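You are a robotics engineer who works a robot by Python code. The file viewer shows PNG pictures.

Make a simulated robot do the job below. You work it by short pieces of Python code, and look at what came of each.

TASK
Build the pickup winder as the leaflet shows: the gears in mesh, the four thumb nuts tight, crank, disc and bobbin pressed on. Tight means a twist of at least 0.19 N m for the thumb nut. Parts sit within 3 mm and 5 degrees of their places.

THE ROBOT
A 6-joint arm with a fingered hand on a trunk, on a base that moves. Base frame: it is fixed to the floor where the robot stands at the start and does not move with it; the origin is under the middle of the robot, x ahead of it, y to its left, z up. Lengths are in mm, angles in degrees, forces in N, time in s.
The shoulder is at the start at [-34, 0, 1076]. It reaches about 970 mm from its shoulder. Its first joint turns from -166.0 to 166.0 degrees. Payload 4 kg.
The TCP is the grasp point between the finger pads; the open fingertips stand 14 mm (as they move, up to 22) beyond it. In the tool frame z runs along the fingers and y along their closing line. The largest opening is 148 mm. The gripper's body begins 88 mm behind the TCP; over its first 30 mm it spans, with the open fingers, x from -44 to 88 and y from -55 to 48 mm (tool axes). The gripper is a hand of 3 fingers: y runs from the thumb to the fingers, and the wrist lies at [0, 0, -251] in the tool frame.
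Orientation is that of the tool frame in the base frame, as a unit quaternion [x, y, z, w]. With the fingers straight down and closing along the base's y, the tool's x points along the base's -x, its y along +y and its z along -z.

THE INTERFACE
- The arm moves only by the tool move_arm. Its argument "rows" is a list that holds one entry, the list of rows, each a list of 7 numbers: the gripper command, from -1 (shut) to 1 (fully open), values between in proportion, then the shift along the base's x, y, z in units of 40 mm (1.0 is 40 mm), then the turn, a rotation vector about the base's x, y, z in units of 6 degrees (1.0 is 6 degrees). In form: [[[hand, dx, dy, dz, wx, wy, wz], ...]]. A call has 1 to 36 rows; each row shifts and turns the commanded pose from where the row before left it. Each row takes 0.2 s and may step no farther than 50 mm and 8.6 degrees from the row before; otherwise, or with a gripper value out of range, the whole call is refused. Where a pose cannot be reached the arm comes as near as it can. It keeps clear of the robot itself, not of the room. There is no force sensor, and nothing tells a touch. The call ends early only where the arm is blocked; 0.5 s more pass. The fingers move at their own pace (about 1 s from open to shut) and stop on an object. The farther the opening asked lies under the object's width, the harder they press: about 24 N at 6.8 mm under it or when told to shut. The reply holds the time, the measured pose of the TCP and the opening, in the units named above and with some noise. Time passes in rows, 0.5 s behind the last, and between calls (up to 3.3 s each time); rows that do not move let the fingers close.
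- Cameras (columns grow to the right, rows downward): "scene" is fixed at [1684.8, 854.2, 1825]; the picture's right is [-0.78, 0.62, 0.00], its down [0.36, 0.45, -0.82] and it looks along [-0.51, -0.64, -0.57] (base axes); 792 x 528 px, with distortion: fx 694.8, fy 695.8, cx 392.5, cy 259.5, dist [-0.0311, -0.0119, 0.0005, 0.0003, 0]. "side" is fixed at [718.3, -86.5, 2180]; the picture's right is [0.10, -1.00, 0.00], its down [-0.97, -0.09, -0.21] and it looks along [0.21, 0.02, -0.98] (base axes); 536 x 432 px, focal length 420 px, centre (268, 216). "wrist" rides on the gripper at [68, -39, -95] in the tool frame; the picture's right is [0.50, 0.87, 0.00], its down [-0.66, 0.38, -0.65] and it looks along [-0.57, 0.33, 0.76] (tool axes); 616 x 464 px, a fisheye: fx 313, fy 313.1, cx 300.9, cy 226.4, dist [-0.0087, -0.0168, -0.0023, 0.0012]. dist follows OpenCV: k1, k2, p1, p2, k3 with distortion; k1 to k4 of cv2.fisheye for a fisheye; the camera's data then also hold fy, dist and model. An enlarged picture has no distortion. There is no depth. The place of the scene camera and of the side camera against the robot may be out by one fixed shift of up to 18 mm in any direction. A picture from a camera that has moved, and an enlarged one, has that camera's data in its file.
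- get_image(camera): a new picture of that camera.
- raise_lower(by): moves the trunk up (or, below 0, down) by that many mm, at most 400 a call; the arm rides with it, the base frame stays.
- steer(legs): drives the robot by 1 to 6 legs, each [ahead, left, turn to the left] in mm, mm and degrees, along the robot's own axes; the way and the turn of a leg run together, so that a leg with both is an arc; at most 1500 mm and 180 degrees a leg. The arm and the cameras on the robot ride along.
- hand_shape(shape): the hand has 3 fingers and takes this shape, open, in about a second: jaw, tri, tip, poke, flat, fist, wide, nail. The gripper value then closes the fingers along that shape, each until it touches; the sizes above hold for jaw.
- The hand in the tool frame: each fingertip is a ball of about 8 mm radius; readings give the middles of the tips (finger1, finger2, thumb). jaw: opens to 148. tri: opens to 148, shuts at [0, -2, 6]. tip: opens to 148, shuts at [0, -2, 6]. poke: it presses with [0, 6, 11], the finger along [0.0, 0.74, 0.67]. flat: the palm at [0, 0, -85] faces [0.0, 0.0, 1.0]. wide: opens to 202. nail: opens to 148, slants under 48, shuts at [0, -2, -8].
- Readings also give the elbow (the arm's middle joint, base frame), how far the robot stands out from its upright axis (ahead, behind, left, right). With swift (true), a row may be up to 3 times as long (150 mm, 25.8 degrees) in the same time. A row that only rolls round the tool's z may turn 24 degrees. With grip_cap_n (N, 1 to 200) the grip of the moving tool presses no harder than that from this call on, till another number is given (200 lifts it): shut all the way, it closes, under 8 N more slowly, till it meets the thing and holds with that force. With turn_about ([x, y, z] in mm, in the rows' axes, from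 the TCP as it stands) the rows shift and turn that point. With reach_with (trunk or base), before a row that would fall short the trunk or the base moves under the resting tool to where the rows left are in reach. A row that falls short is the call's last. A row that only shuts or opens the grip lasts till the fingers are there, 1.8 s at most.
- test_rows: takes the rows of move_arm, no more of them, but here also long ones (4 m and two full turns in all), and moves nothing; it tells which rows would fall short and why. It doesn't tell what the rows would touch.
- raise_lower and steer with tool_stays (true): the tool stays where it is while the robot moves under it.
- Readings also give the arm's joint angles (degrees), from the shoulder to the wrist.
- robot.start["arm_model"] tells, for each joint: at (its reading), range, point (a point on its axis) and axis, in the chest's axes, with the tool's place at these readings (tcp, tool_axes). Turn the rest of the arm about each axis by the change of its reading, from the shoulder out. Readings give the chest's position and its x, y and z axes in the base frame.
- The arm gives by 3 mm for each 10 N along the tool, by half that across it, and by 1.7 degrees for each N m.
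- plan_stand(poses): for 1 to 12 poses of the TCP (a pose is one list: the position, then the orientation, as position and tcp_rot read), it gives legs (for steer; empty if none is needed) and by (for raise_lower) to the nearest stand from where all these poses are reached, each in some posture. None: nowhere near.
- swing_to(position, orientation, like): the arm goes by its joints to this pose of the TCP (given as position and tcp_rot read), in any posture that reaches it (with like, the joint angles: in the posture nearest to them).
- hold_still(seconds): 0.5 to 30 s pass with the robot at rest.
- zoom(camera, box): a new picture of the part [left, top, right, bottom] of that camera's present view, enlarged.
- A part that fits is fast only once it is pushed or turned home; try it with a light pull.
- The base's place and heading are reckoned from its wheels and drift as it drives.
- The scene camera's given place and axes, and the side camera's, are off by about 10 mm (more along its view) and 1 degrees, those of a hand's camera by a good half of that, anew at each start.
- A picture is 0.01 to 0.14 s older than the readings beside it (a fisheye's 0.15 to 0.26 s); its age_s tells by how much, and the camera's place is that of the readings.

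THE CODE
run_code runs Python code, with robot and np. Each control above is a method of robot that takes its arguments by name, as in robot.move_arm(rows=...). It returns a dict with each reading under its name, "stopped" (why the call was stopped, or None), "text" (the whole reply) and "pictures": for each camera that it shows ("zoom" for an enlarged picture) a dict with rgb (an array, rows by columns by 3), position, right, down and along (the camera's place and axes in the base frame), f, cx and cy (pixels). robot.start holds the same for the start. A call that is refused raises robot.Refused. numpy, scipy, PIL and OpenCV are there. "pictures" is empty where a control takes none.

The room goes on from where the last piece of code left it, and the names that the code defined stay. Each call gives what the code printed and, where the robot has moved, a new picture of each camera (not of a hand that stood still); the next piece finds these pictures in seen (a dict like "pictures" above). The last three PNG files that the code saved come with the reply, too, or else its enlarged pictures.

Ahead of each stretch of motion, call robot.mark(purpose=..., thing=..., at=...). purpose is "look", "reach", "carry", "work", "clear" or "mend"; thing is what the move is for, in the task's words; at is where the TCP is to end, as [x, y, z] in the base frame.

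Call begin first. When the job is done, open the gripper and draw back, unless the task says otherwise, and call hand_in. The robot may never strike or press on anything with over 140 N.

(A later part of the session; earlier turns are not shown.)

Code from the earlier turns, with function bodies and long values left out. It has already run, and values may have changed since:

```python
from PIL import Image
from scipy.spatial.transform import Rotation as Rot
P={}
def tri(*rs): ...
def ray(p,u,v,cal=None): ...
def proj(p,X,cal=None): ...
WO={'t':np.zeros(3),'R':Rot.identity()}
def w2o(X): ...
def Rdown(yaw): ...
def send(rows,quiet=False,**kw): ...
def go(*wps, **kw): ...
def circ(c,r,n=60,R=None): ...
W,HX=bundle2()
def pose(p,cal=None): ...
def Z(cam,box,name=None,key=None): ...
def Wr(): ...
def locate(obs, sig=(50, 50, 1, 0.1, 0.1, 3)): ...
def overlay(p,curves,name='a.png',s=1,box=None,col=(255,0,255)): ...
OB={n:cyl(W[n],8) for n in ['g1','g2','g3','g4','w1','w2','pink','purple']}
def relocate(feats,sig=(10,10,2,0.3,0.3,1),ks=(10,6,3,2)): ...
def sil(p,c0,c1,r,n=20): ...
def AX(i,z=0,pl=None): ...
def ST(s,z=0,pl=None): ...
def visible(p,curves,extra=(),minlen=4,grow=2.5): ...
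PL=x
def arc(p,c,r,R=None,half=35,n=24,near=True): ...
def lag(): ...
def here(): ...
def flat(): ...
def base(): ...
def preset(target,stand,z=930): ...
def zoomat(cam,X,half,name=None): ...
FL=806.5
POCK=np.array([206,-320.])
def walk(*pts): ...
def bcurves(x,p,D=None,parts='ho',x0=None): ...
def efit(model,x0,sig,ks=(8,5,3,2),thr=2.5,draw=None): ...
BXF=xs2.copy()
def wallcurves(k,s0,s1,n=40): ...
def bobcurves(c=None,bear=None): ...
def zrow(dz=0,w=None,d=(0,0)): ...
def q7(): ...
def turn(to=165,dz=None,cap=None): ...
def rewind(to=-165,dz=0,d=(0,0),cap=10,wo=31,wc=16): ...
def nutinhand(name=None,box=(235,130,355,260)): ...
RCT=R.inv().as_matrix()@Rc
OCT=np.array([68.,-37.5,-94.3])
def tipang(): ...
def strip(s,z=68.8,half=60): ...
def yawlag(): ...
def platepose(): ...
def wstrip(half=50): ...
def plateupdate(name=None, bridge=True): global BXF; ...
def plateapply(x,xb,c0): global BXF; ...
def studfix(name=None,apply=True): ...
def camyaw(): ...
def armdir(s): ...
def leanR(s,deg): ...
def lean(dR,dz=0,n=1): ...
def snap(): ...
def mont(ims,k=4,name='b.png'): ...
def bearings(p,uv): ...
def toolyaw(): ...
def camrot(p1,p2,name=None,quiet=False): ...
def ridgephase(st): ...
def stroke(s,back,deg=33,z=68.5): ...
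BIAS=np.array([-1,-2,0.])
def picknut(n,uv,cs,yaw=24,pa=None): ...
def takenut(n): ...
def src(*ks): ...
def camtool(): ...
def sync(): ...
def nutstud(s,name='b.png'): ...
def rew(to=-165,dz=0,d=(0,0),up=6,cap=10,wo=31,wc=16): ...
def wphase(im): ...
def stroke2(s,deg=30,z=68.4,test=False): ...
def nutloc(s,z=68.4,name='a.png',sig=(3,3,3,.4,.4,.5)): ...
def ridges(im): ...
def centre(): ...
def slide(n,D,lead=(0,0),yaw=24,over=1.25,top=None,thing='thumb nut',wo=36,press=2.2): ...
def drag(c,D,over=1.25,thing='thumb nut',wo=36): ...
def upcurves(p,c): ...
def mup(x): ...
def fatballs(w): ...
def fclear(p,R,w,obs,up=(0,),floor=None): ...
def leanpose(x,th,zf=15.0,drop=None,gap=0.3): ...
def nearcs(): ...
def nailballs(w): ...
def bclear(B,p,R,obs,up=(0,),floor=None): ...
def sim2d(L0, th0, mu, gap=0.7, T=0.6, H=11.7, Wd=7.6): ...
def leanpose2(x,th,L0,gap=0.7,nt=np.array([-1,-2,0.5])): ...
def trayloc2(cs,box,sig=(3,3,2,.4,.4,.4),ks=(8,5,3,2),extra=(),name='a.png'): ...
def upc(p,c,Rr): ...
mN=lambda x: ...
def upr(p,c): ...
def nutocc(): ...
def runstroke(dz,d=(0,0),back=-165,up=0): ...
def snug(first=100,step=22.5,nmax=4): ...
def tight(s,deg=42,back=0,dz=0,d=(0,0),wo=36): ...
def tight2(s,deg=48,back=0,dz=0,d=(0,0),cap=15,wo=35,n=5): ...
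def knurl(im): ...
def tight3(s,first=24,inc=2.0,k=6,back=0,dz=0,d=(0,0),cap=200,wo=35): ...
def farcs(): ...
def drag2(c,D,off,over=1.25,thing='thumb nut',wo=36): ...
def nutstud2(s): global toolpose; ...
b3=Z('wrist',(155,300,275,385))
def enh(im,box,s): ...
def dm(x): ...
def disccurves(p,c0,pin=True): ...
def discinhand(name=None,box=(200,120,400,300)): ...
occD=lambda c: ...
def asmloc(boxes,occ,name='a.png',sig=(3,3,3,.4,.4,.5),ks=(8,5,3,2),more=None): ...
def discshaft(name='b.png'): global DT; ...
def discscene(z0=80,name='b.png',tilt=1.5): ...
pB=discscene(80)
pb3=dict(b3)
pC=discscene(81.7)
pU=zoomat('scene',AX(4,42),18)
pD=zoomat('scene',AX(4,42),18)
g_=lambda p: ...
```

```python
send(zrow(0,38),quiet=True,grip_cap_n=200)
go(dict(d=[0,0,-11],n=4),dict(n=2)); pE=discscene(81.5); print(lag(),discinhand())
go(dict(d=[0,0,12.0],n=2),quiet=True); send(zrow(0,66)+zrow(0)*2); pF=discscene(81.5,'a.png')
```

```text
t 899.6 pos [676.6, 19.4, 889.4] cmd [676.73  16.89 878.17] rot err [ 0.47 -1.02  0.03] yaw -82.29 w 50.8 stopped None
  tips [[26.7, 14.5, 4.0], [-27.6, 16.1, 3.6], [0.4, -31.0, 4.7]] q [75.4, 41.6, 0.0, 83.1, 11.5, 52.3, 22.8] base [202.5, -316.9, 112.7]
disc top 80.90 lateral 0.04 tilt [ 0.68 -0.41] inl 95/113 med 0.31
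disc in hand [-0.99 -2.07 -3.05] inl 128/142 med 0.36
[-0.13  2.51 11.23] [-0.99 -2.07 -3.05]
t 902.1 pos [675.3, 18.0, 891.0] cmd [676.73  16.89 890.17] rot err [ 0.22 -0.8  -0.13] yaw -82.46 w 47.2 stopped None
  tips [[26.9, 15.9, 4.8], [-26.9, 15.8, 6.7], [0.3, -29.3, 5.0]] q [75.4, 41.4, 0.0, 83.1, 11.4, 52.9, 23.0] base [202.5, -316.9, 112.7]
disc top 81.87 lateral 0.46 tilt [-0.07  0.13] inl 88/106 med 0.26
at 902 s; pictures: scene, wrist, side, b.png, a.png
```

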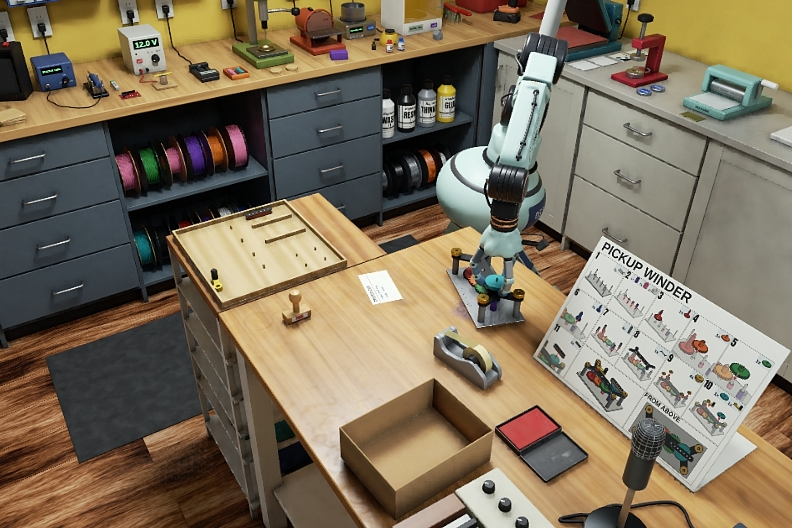

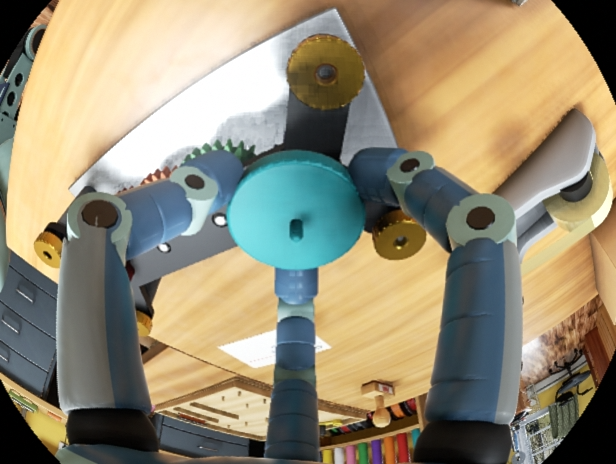

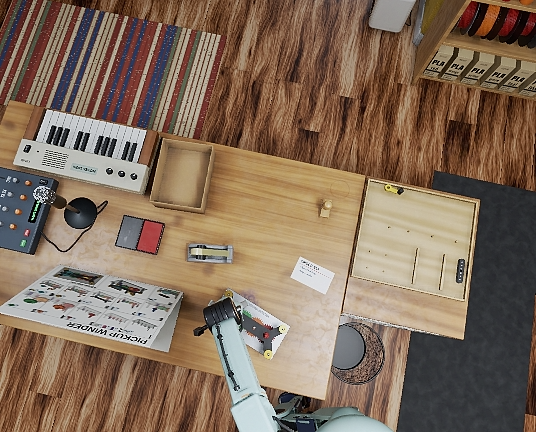

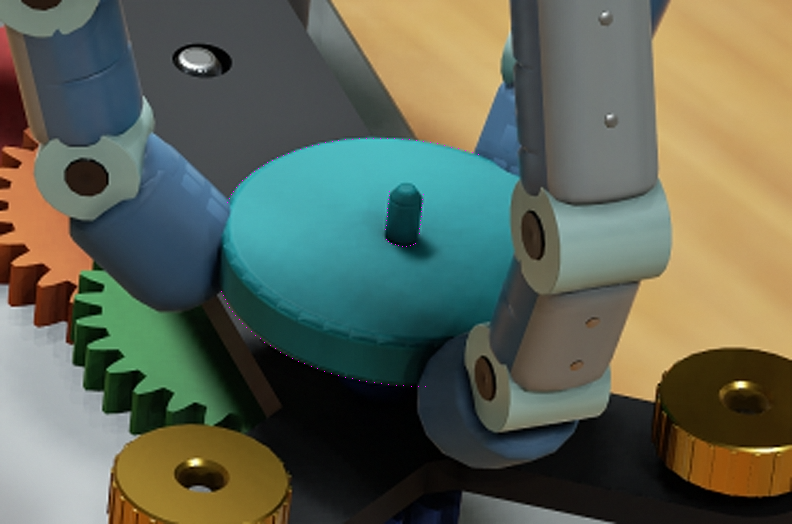

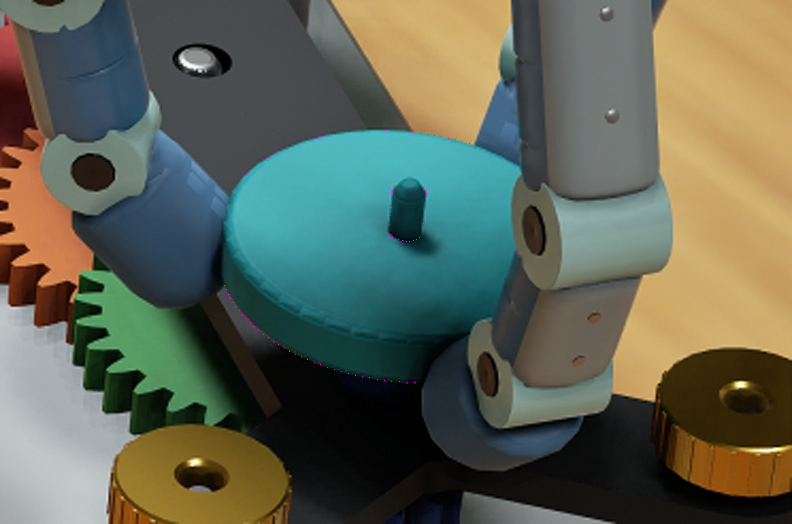

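```python
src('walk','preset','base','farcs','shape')
c_=(W['crankhub']+W['knob'])/2
p1=zoomat('scene',c_,18); p2=zoomat('side',c_,16)
Image.fromarray(np.hstack([p1['rgb'],np.array(Image.fromarray(p2['rgb']).resize((655,528)))[:p1['rgb'].shape[0]]])).save('a.png')
Image.fromarray(np.hstack([np.array(Image.fromarray(P[k]['rgb']).resize((616,616))) for k in('wrb_crank','wrb_bob','wr_bob')])).save('b.png'); print(W['crankhub'],W['knob'],OB['wF'])
```

```text
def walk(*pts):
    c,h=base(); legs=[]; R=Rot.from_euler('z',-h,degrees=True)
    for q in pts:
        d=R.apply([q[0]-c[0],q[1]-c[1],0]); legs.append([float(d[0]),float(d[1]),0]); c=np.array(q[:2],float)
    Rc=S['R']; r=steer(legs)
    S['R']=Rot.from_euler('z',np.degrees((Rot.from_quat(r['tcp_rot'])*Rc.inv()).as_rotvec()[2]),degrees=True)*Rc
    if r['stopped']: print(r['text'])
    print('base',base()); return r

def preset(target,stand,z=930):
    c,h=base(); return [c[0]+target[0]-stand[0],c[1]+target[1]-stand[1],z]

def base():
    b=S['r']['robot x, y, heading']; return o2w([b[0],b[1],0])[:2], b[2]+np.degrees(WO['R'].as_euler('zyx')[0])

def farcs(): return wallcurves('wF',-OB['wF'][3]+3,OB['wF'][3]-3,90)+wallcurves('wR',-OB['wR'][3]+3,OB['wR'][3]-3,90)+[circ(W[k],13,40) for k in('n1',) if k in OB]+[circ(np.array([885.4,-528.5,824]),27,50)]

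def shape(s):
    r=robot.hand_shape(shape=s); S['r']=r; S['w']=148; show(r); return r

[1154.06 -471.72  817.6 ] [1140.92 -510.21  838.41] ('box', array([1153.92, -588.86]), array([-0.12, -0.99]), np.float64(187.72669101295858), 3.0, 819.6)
at 902 s; pictures: a.png, b.png
```

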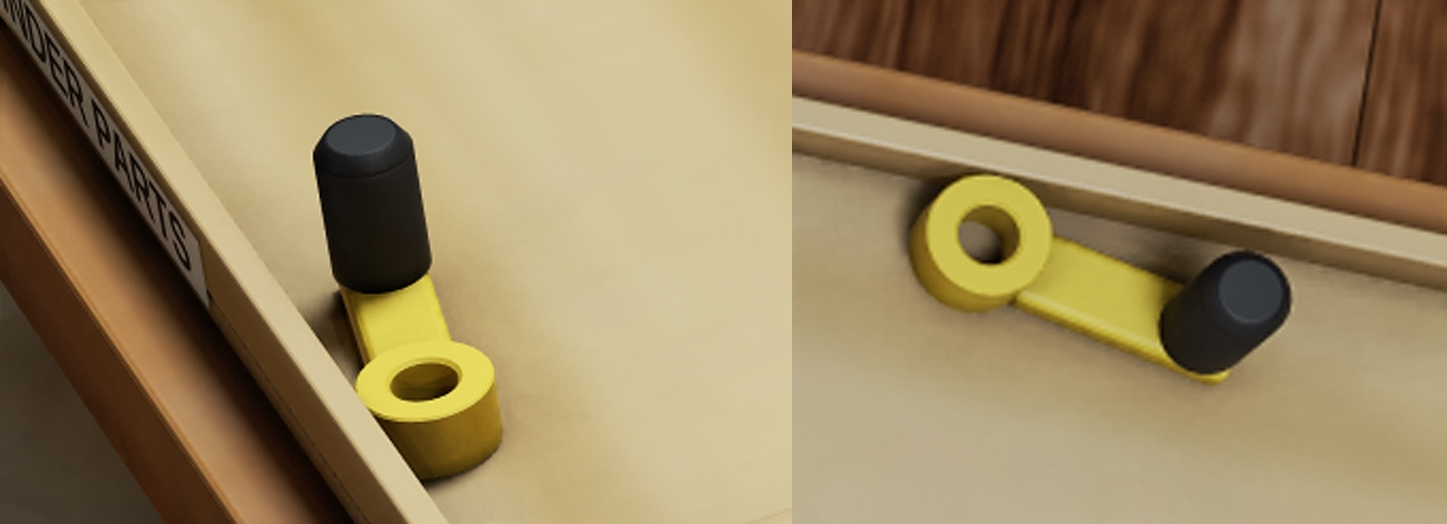

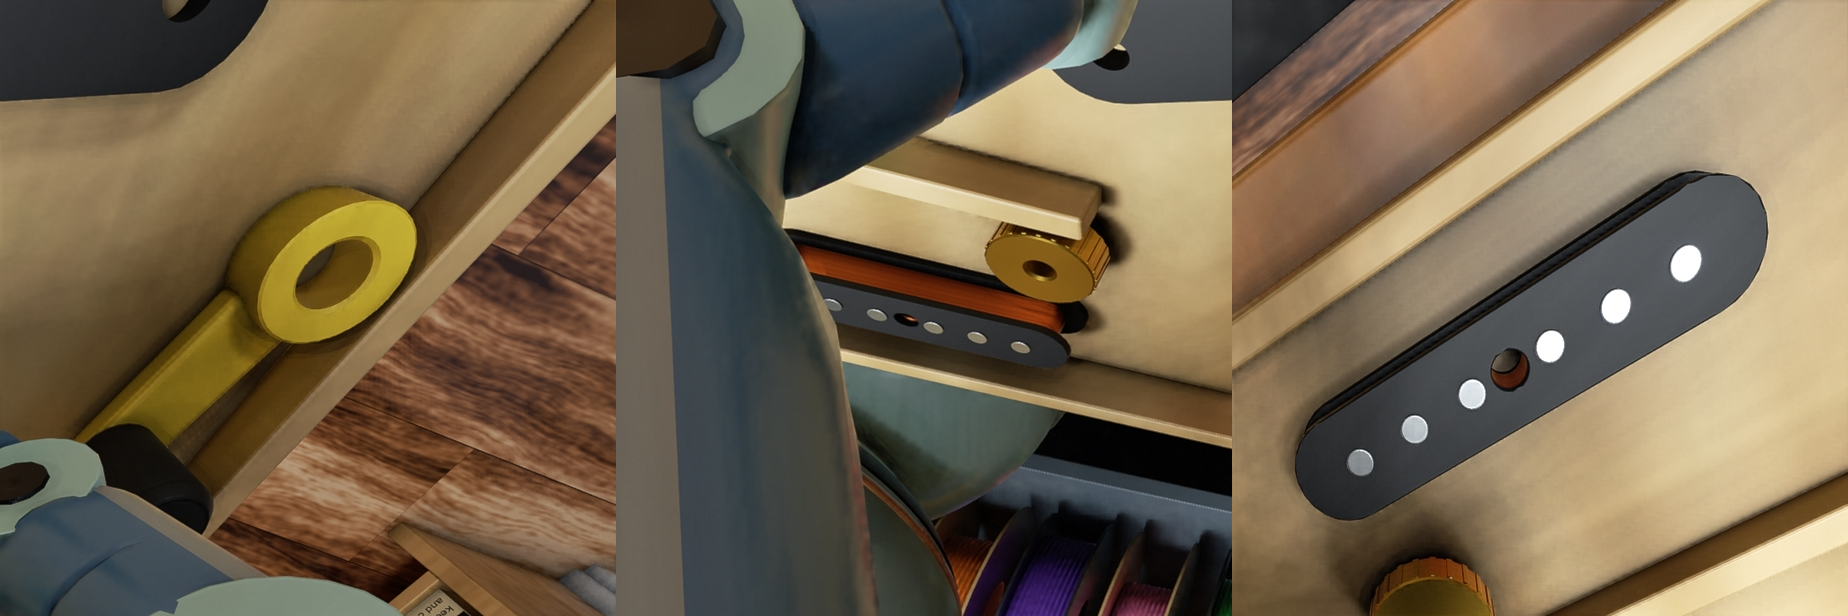

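```python
s2=lambda u,v:((u-792)*536/655,v*432/528)
Hc,e1=tri(ray(p1,425,381),ray(p2,*s2(989,234))); Kc,e2=tri(ray(p1,362,134),ray(p2,*s2(1250,292))); print(Hc,e1,Kc,e2,np.linalg.norm((Kc-Hc)[:2]))
def cm(x):
    H=x[:3]; K=x[3:6]; rh,rb,rk,za,hw=x[6:11]; u=(K-H)*[1,1,0]; Lk=np.linalg.norm(u); u/=Lk; n=np.array([-u[1],u[0],0]); out=[]
    for p in(p1,p2):
        out+=[(p,circ(H,rh,60)),(p,circ(H-[0,0,.5],rb,30))]+[(p,C) for C in sil(p,K-[0,0,4],K-[0,0,20],rk,14)]+[(p,circ(K,5.4,30))]
    A=np.array([H[0],H[1],za]); tt_=np.linspace(14,28,10)[:,None]
    out+=[(p2,A+u*tt_+n*hw),(p1,A+u*tt_-n*hw),(p1,arc(p1,np.array([K[0],K[1],za]),rk-.3,None,50,16))]
    return out
x,q=efit(cm,[*Hc,*Kc,11,5,8,813,6.5],[1,1,1,1,1,1,1,1,1,2,1],ks=(8,5,3,2)); print(x,q,np.linalg.norm(x[3:5]-x[:2])); CK=x.copy()
Image.fromarray(np.hstack([np.array(overlay(p1,[C for p,C in cm(x) if p is p1],None)),np.array(overlay(p2,[C for p,C in cm(x) if p is p2],None).resize((655,528)))[:p1['rgb'].shape[0]]])).save('a.png')
print(AX(1,0),AX(4,0),base())
```

```text
[1153.69 -471.3   817.81] [0.25854981375874375, 0.25854981375944286] [1141.4  -510.47  839.15] [0.14263845842625597, 0.1426384584261959] 41.05101680458532
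[1153.72 -471.24  818.01 1141.62 -510.44  839.49   10.81    5.32    7.91  812.88    6.69] inl 254/332 med 0.33 41.02957829879055
[ 633.55 -108.22  811.84] [688.48   6.11 811.84] (array([ 212.59, -322.  ]), np.float64(112.01025467092342))
at 902 s; pictures: a.png
```

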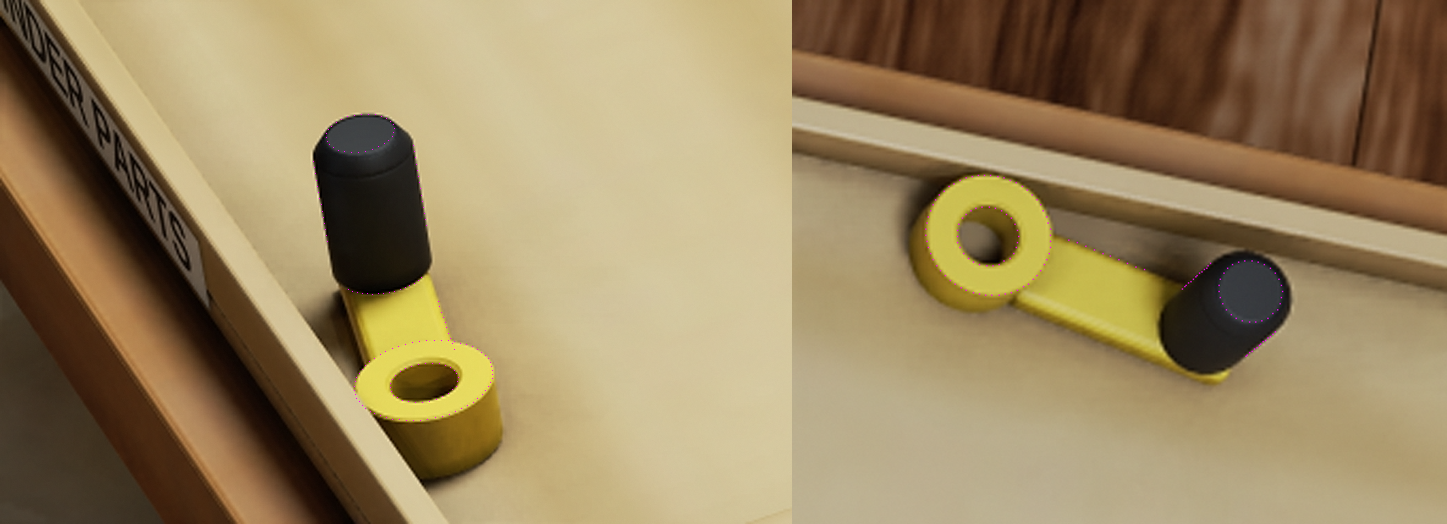

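```python
HUB=CK[:3].copy(); KNOB=CK[3:6].copy(); OB.pop('disc',None)
robot.mark(purpose='clear',thing='disc',at=[float(v) for v in w2o(AX(4,140))])
send(zrow(0,64),quiet=True,grip_cap_n=10)
go(dict(d=[0,0,28],n=2),dict(d=[-10,5,34],yaw=-137,w=30),quiet=True)
pF=discscene(81.7,'b.png')
robot.mark(purpose='reach',thing='crank',at=[float(v) for v in w2o(KNOB-[0,0,3])])
r=walk((110,-560),(390,-995),(730,-1042)); print(here(),toolyaw(),q7())
```

```text
disc top 81.27 lateral 0.01 tilt [0.52 0.05] inl 129/170 med 0.45
t 913.5 pos [1189.2, -696.9, 953.1] cmd [1189.2 -696.9  953.1] rot err [0. 0. 0.] yaw -137.07 w 28.7 stopped None
  tips [[20.3, 12.4, 6.7], [-21.2, 10.1, 6.4], [0.2, -23.2, 5.5]] q [75.2, 35.9, 0.0, 81.5, 9.7, 59.9, 79.3] base [720.7, -1030.5, 111.9]
  chest [746.3, -1090.5, 1079.8] out [260.0, 301.0, 358.0, 632.0]
base (array([  722.17, -1041.78]), np.float64(111.21025467092342))
[1194.65 -713.85  954.7 ] -137.76459960303592 79.3
at 913 s; pictures: scene, wrist, side, b.png
```

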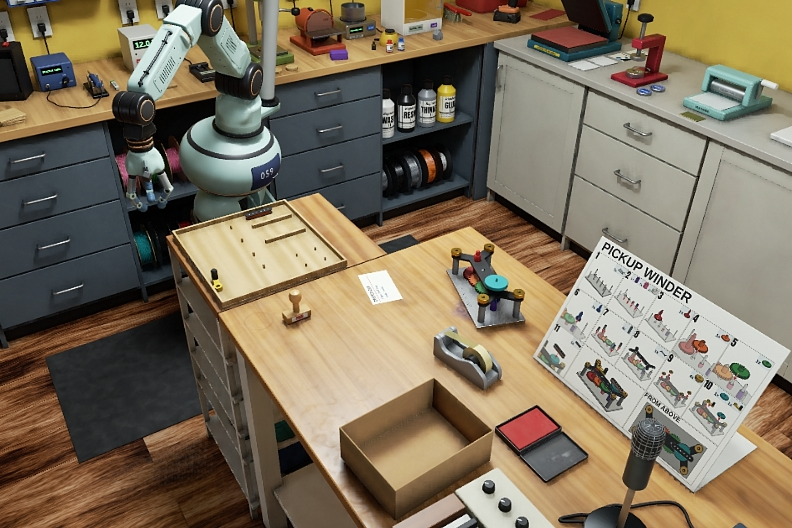

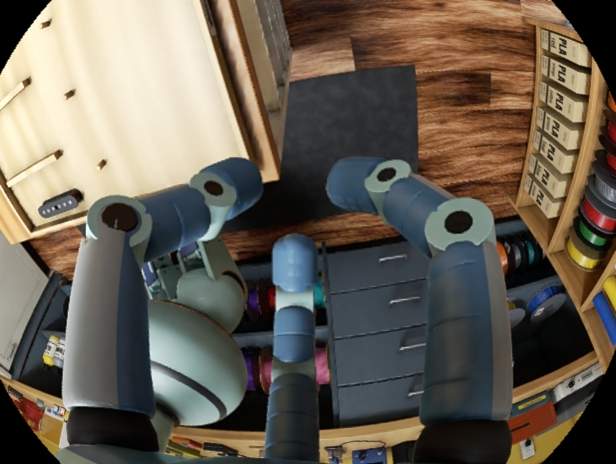

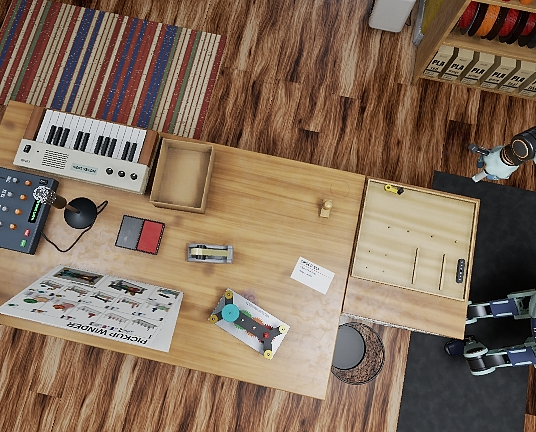

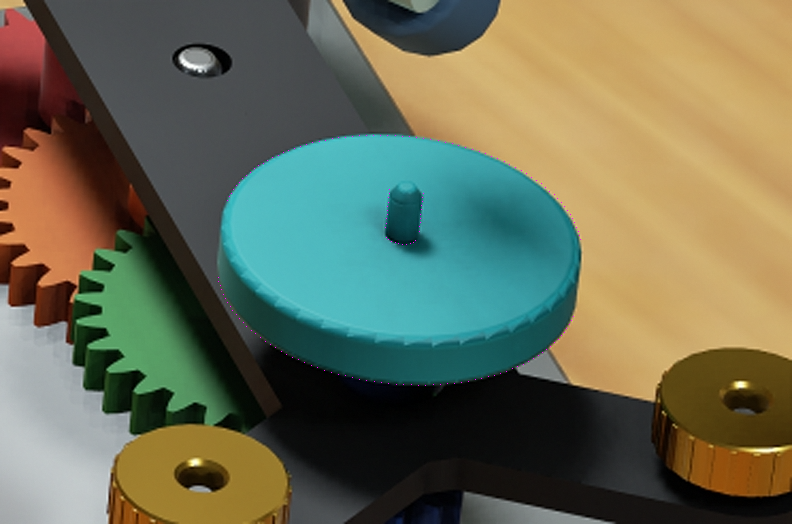

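```python
pr=Wr()
pts={'bob':W['bob'],'peg2':np.r_[OB['peg2'][1],816.6],'peg3':np.r_[OB['peg3'][1],816.6],'peg1':np.r_[OB['peg1'][1],816.6]}
for k,v in pts.items(): print(k,proj(pr,v))
csX=wallcurves('wF',-OB['wF'][3]+3,OB['wF'][3]-3,90)+wallcurves('wR',-OB['wR'][3]+3,OB['wR'][3]-3,90)+bobcurves()
overlay(pr,csX+[circ(v,2,8) for v in pts.values()],'a.png',2)
```

```text
bob [ 57.13 211.93]
peg2 [39.93 31.74]
peg3 [ 66.32 104.23]
peg1 [ 30.78 -18.96]
at 913 s; pictures: a.png
```

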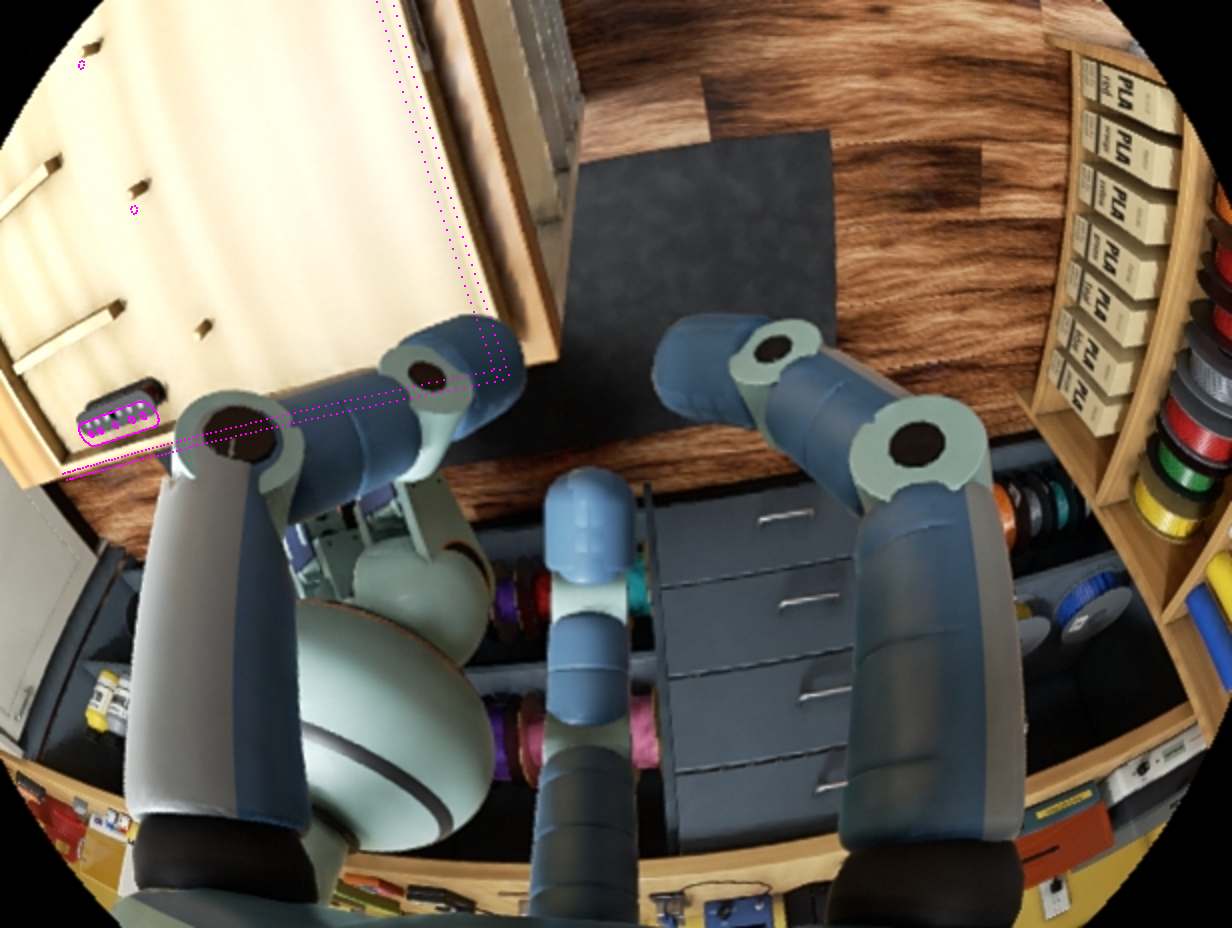

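```python
h2=lambda u,v:(u/2-.25,v/2-.25)
locate([(pr,pts['bob'],h2(114,415)),(pr,pts['peg2'],h2(86,52)),(pr,pts['peg3'],h2(134,191))],sig=(30,30,1.5,.2,.2,1.5))
pa=trayloc2(csX,(0,0,300,260),ks=(6,3,2),name=None); flat(); print(base())
T=KNOB+[0,0,30]; print(np.linalg.norm(T[:2]-base()[0]-[13,-31]))
go(dict(p=T+[6,-22,30],yaw=-137,w=30),dict(p=T,v=25),dict(n=3))
def crankcurves(p,H,K,R=None):
    up=np.array([0,0,1.]) if R is None else R.apply([0,0,1.])
    return [circ(H,10.85,70,R),circ(H-.5*up,5.3,36,R),circ(K,5.4,30,R)]+sil(p,K-4*up,K-22*up,7.95,14)+[arc(p,K-26.4*up,7.7,R,60,20)]
pr=Wr(); pz=Z('wrist',(215,50,385,240))
Image.fromarray(np.hstack([np.array(overlay(pr,csX+crankcurves(pr,HUB,KNOB),None,2))[:616],np.array(overlay(pz,crankcurves(pz,HUB,KNOB),None))[:616]])).save('a.png')
```

```text
corr [-4.78 -5.57  0.56  0.04  0.02 -0.02] res [[0.1, -0.2], [-1.0, -1.4], [0.5, 1.7]]
reloc [ 0.04 -2.8  -0.34  0.   -0.13 -0.42] inl 482/536 med 0.25 | WO rot [ 0.05 -0.11 -1.14] tcp world [1189.91 -722.21  954.92] odom [1189.2, -696.9, 953.1]
(array([  714.89, -1046.46]), np.float64(110.76450494968452))
701.9148344697313
t 915.7 pos [1136.1, -486.8, 867.4] cmd [1136.72 -486.13  867.67] rot err [-0.4  -1.15 -0.19] yaw -136.05 w 28.6 stopped None
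  tips [[20.3, 12.4, 6.7], [-21.2, 10.1, 6.4], [0.2, -23.2, 5.5]] q [57.5, 62.1, 0.0, 39.9, 7.2, 72.6, 98.9] base [720.9, -1030.5, 111.9]
at 916 s; pictures: scene, wrist, side, a.png
```

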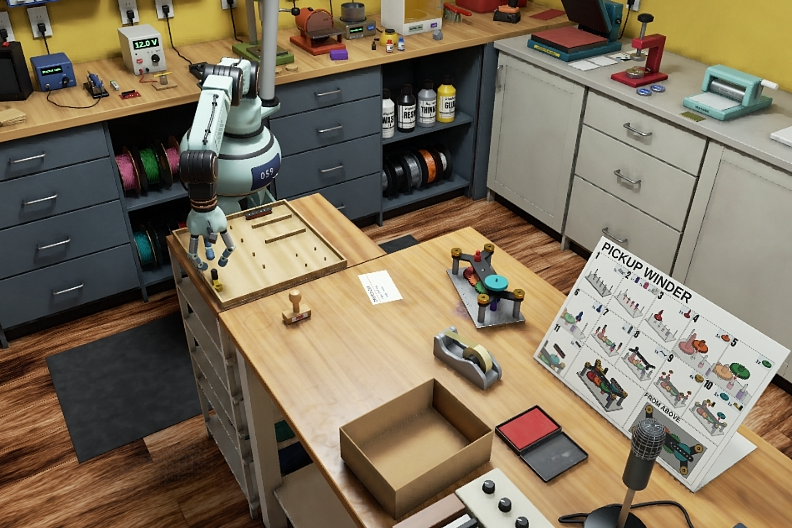

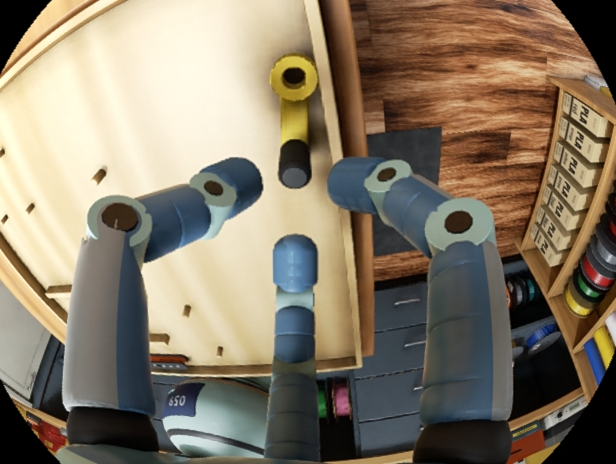

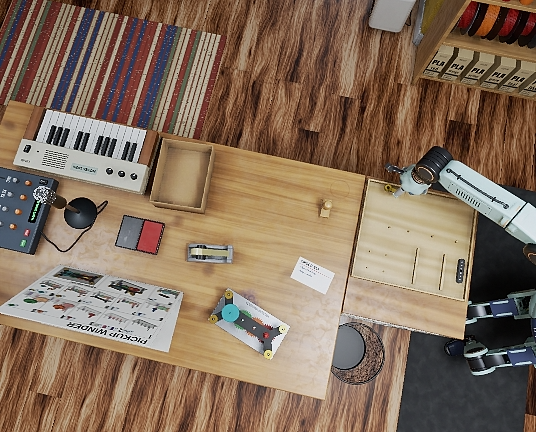

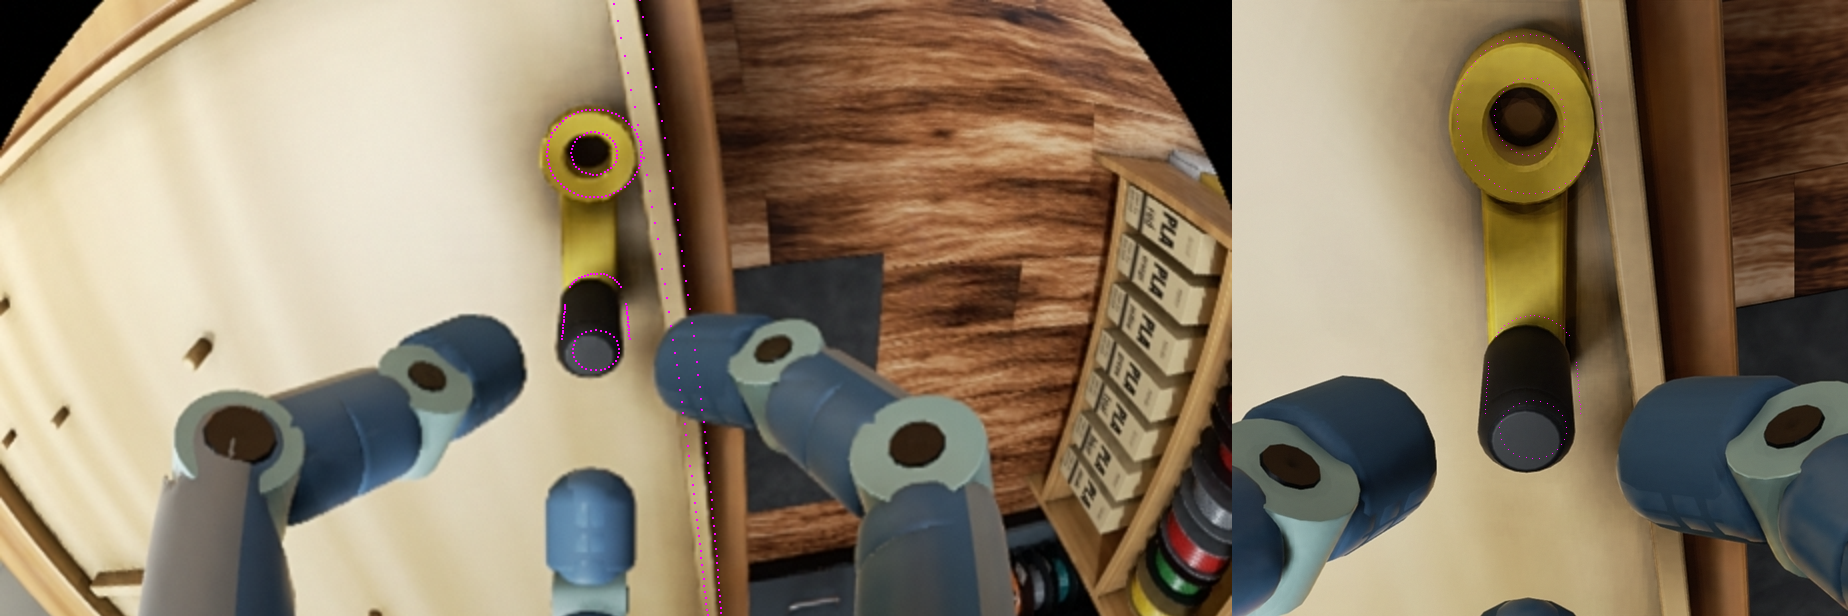

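```python
locate([(pz,HUB,(1521-1232,123)),(pz,KNOB,(1526-1232,440))],sig=(5,5,3,.2,.2,.5))
feats=[(pz,C) for C in crankcurves(pz,HUB,KNOB)]+[(pr,C) for C in visible(pr,csX[:4]+wallcurves('wL',-OB['wL'][3]+3,OB['wL'][3]-3,90),[[*HUB,13]],grow=3.5)]
relocate(feats,sig=(3,3,2,.3,.3,.4),ks=(6,3,2))
Image.fromarray(np.hstack([np.array(overlay(pr,[C for p,C in feats if p is pr],None,2))[:616],np.array(overlay(pz,[C for p,C in feats if p is pz],None))[:616]])).save('a.png')
tt,Rt=camtool(); e=tt+Rt.apply(BIAS)-KNOB; print('hand-knob',e,Rt.apply([0,0,1]))
for dz in(-1,-2,-3): print(dz,fclear(KNOB+[0,0,dz],Rdown(-137),29,{k:v for k,v in OB.items() if k not in('knob',)},floor=FL))
```

```text
corr [ 1.01 -0.37 -3.11 -0.01 -0.01 -0.18] res [[0.1, 0.1], [-0.1, -0.1]]
reloc [ 0.23  0.68  0.8  -0.04 -0.12  0.35] inl 358/430 med 0.32 | WO rot [-0.04 -0.13 -0.97] tcp world [1142.23 -510.79  866.91] odom [1136.1, -486.8, 867.4]
hand-knob [-0.71 -2.14 27.11] [ 0.02 -0.01 -1.  ]
-1 {'wF': 3.7, 'floor': 16.8, 'crankhub': 18.3, 'wL': 75.9}
-2 {'wF': 2.7, 'floor': 15.8, 'crankhub': 17.7, 'wL': 75.2}
-3 {'wF': 1.7, 'floor': 14.8, 'crankhub': 17.2, 'wL': 74.6}
at 916 s; pictures: a.png
```

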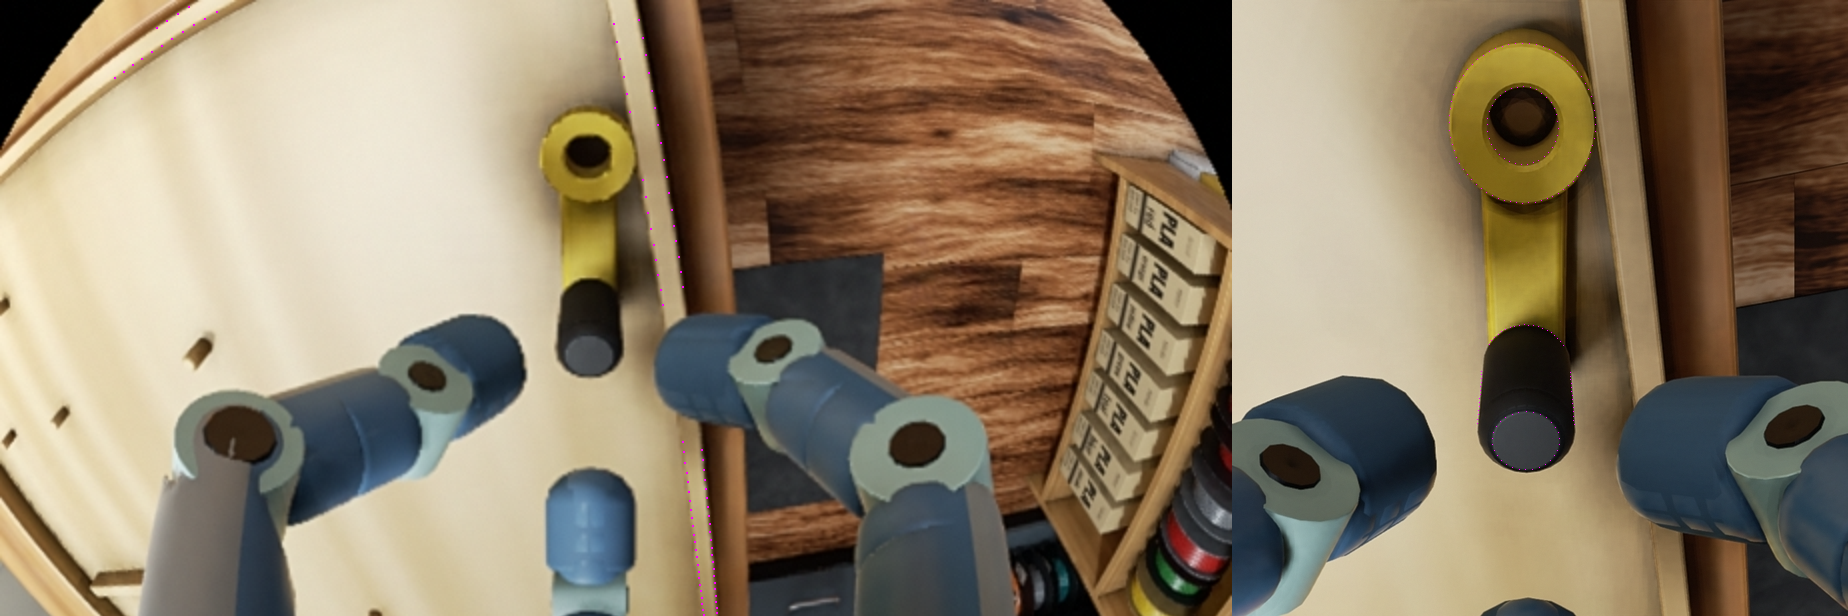

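```python
flat(); go(dict(d=[0.5,1.8,-29.0],v=14),dict(n=1),quiet=True)
r=send(zrow(0,5),grip_cap_n=15); r=send(zrow(0),quiet=True)
def crankinhand(name=None,x0=None):
    global CT
    p=Z('wrist',(215,60,385,260)); o,Rc=pose(p); Rt=Rot.from_matrix(Rc@RCT.T); tt=o-Rt.apply(OCT)
    # crank frame: origin knob top, x toward hub, z up
    H0=tt+Rt.apply(CT[0]); R0=Rt*CT[1]
    Ls=crankcurves(p,H0+R0.apply([41,0,-21.5]),H0,R0)+[H0+R0.apply(np.c_[np.linspace(13,28,12),np.full(12,s*6.7),np.full(12,-27.2)]) for s in(1,-1)]
    L=[R0.inv().apply(C-H0) for C in visible(p,Ls,grow=0.5)]
    def m(x): Rr=R0*Rot.from_rotvec(np.radians(x[3:])); return [(p,x[:3]+Rr.apply(Q)) for Q in L]
    x,q=efit(m,[*H0,0,0,0],[2,2,2,3,3,4],ks=(16,10,6,3,2),thr=1.5); R1=R0*Rot.from_rotvec(np.radians(x[3:]))
    if name: overlay(p,[C for _,C in m(x)],name)
    CT=(Rt.inv().apply(x[:3]-tt),Rt.inv()*R1); print('crank in hand',CT[0].round(2),'world yaw,pitch,roll',R1.as_euler('ZYX',degrees=True).round(1),q); return x[:3],R1
tt,Rt=camtool(); CT=(np.array([-1,-2,-2.]),Rt.inv()*Rot.from_euler('z',72.8,degrees=True)); K_,R_=crankinhand('a.png')
robot.mark(purpose='carry',thing='crank',at=[float(v) for v in w2o(AX(1,103.3)+41*np.array([np.cos(np.radians(PL[2])),np.sin(np.radians(PL[2])),0]))])
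go(dict(d=[-1,0,9],n=2),dict(d=[-4,-4,26],n=2),dict(n=3)); K_,R_=crankinhand('b.png'); print(K_)
```

```text
t 917.7 pos [1136.7, -485.0, 838.6] cmd [1137.19 -484.32  838.67] rot err [-0.4  -1.15 -0.19] yaw -136.05 w 14.4 stopped None
  tips [[11.3, 7.2, 5.4], [-11.7, 6.9, 5.1], [0.4, -12.7, 4.7]] q [57.1, 64.7, 0.0, 39.4, 7.3, 70.5, 99.0] base [720.9, -1030.5, 111.9]
crank in hand [ 0.36 -2.23 -1.99] world yaw,pitch,roll [74.9  1.2 -0.2] inl 135/179 med 0.35
t 919.5 pos [1132.7, -490.3, 874.3] cmd [1132.26 -488.4   873.67] rot err [-0.36 -1.26 -0.19] yaw -136.05 w 14.4 stopped None
  tips [[11.3, 7.2, 5.4], [-11.7, 6.9, 5.1], [0.4, -12.7, 4.7]] q [57.4, 60.3, 0.0, 42.6, 7.3, 71.7, 98.8] base [720.9, -1030.5, 111.9]
crank in hand [ 0.43 -2.27 -2.05] world yaw,pitch,roll [75.1  1.2 -0.3] inl 134/191 med 0.30
[1136.26 -512.07  875.37]
at 920 s; pictures: scene, wrist, side, a.png, b.png
```

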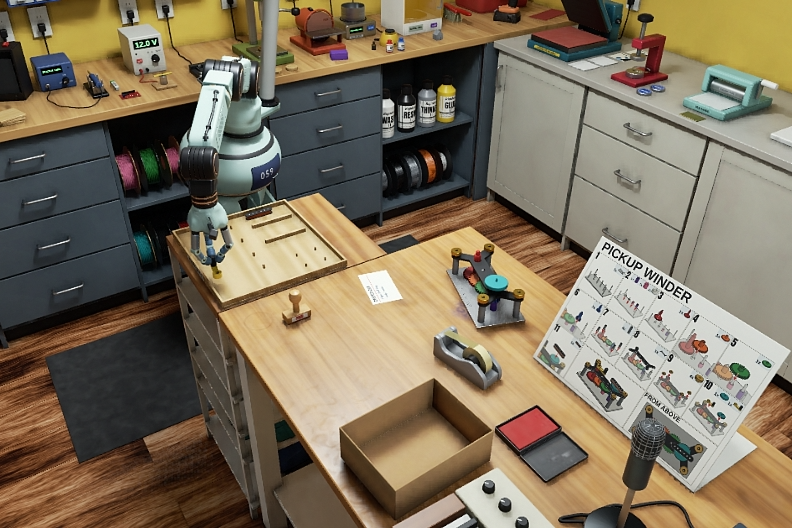

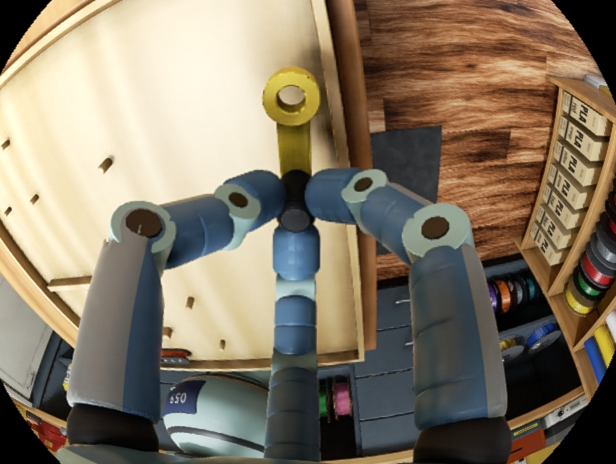

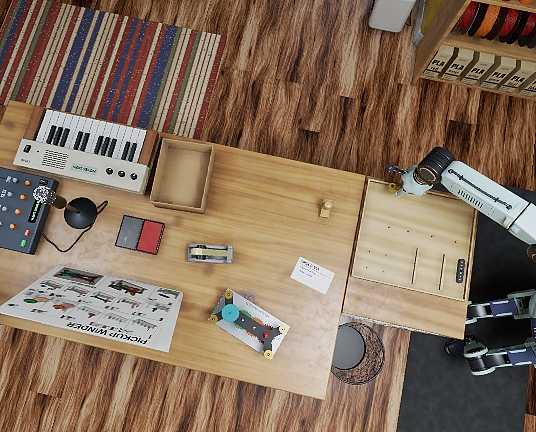

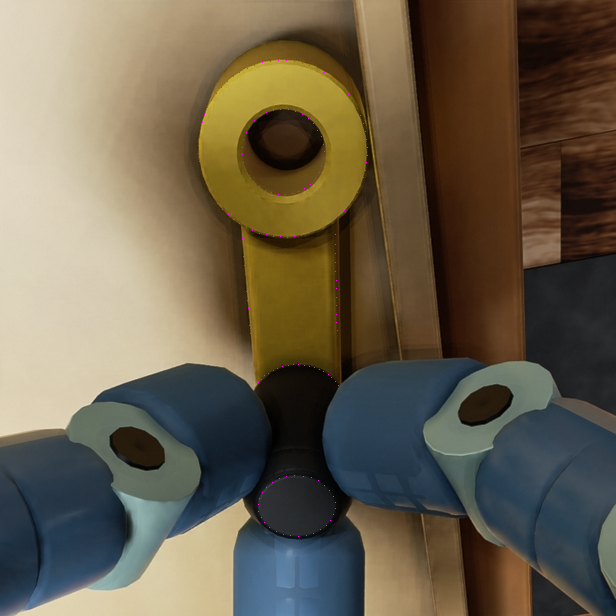

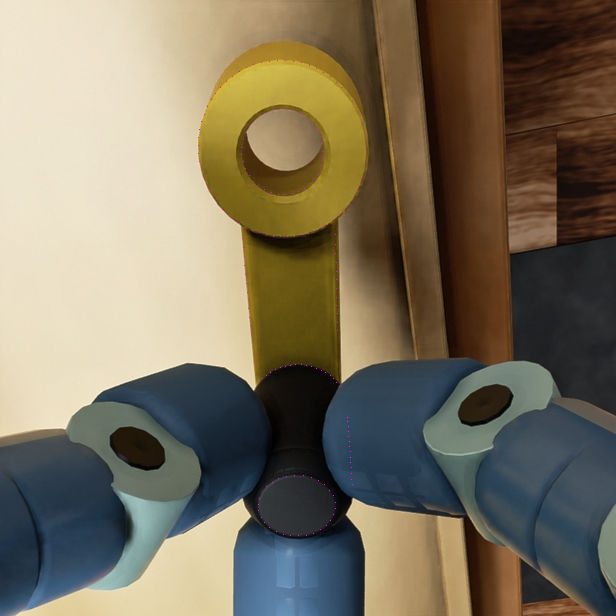

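```python
ub=np.array([np.cos(np.radians(PL[2])),np.sin(np.radians(PL[2])),0]); KT=AX(1,103.3)+41*ub
ps_=np.array(preset(KT,POCK,962)); h=here(); print(ps_,KT)
go(dict(p=(h+ps_)/2+[-5,10,25],yaw=-52),dict(p=ps_,yaw=32.2),quiet=True)
r=walk((385,-990),(105,-560),POCK); print(here(),toolyaw(),q7())
pr=Wr(); overlay(pr,bcurves(BXF,pr,parts='o')+[circ(ST(k,68.3),13,30) for k in 'ABCD']+[circ(AX(1,81.8),4.7,20)],'a.png',2); K_,R_=crankinhand('b.png')
```

```text
[1163.23 -798.67  962.  ] [651.31 -71.26 915.14]
t 932.3 pos [635.2, -60.9, 964.7] cmd [635.2 -60.9 964.7] rot err [0. 0. 0.] yaw 33.61 w 14.4 stopped None
  tips [[11.3, 7.2, 5.4], [-11.7, 6.9, 5.1], [0.4, -12.7, 4.7]] q [81.4, 27.1, 0.0, 96.9, 12.7, 55.7, -99.8] base [199.8, -317.7, 112.6]
  chest [222.0, -377.7, 1080.5] out [260.0, 302.0, 359.0, 556.0]
base (array([ 208.91, -325.93]), np.float64(111.63421539171686))
[648.58 -76.5  964.21] 32.64490961460091 -99.8
crank in hand [ 0.35 -1.97 -2.77] world yaw,pitch,roll [-111.1   -1.     0. ] inl 136/184 med 0.31
at 932 s; pictures: scene, wrist, side, a.png, b.png
```

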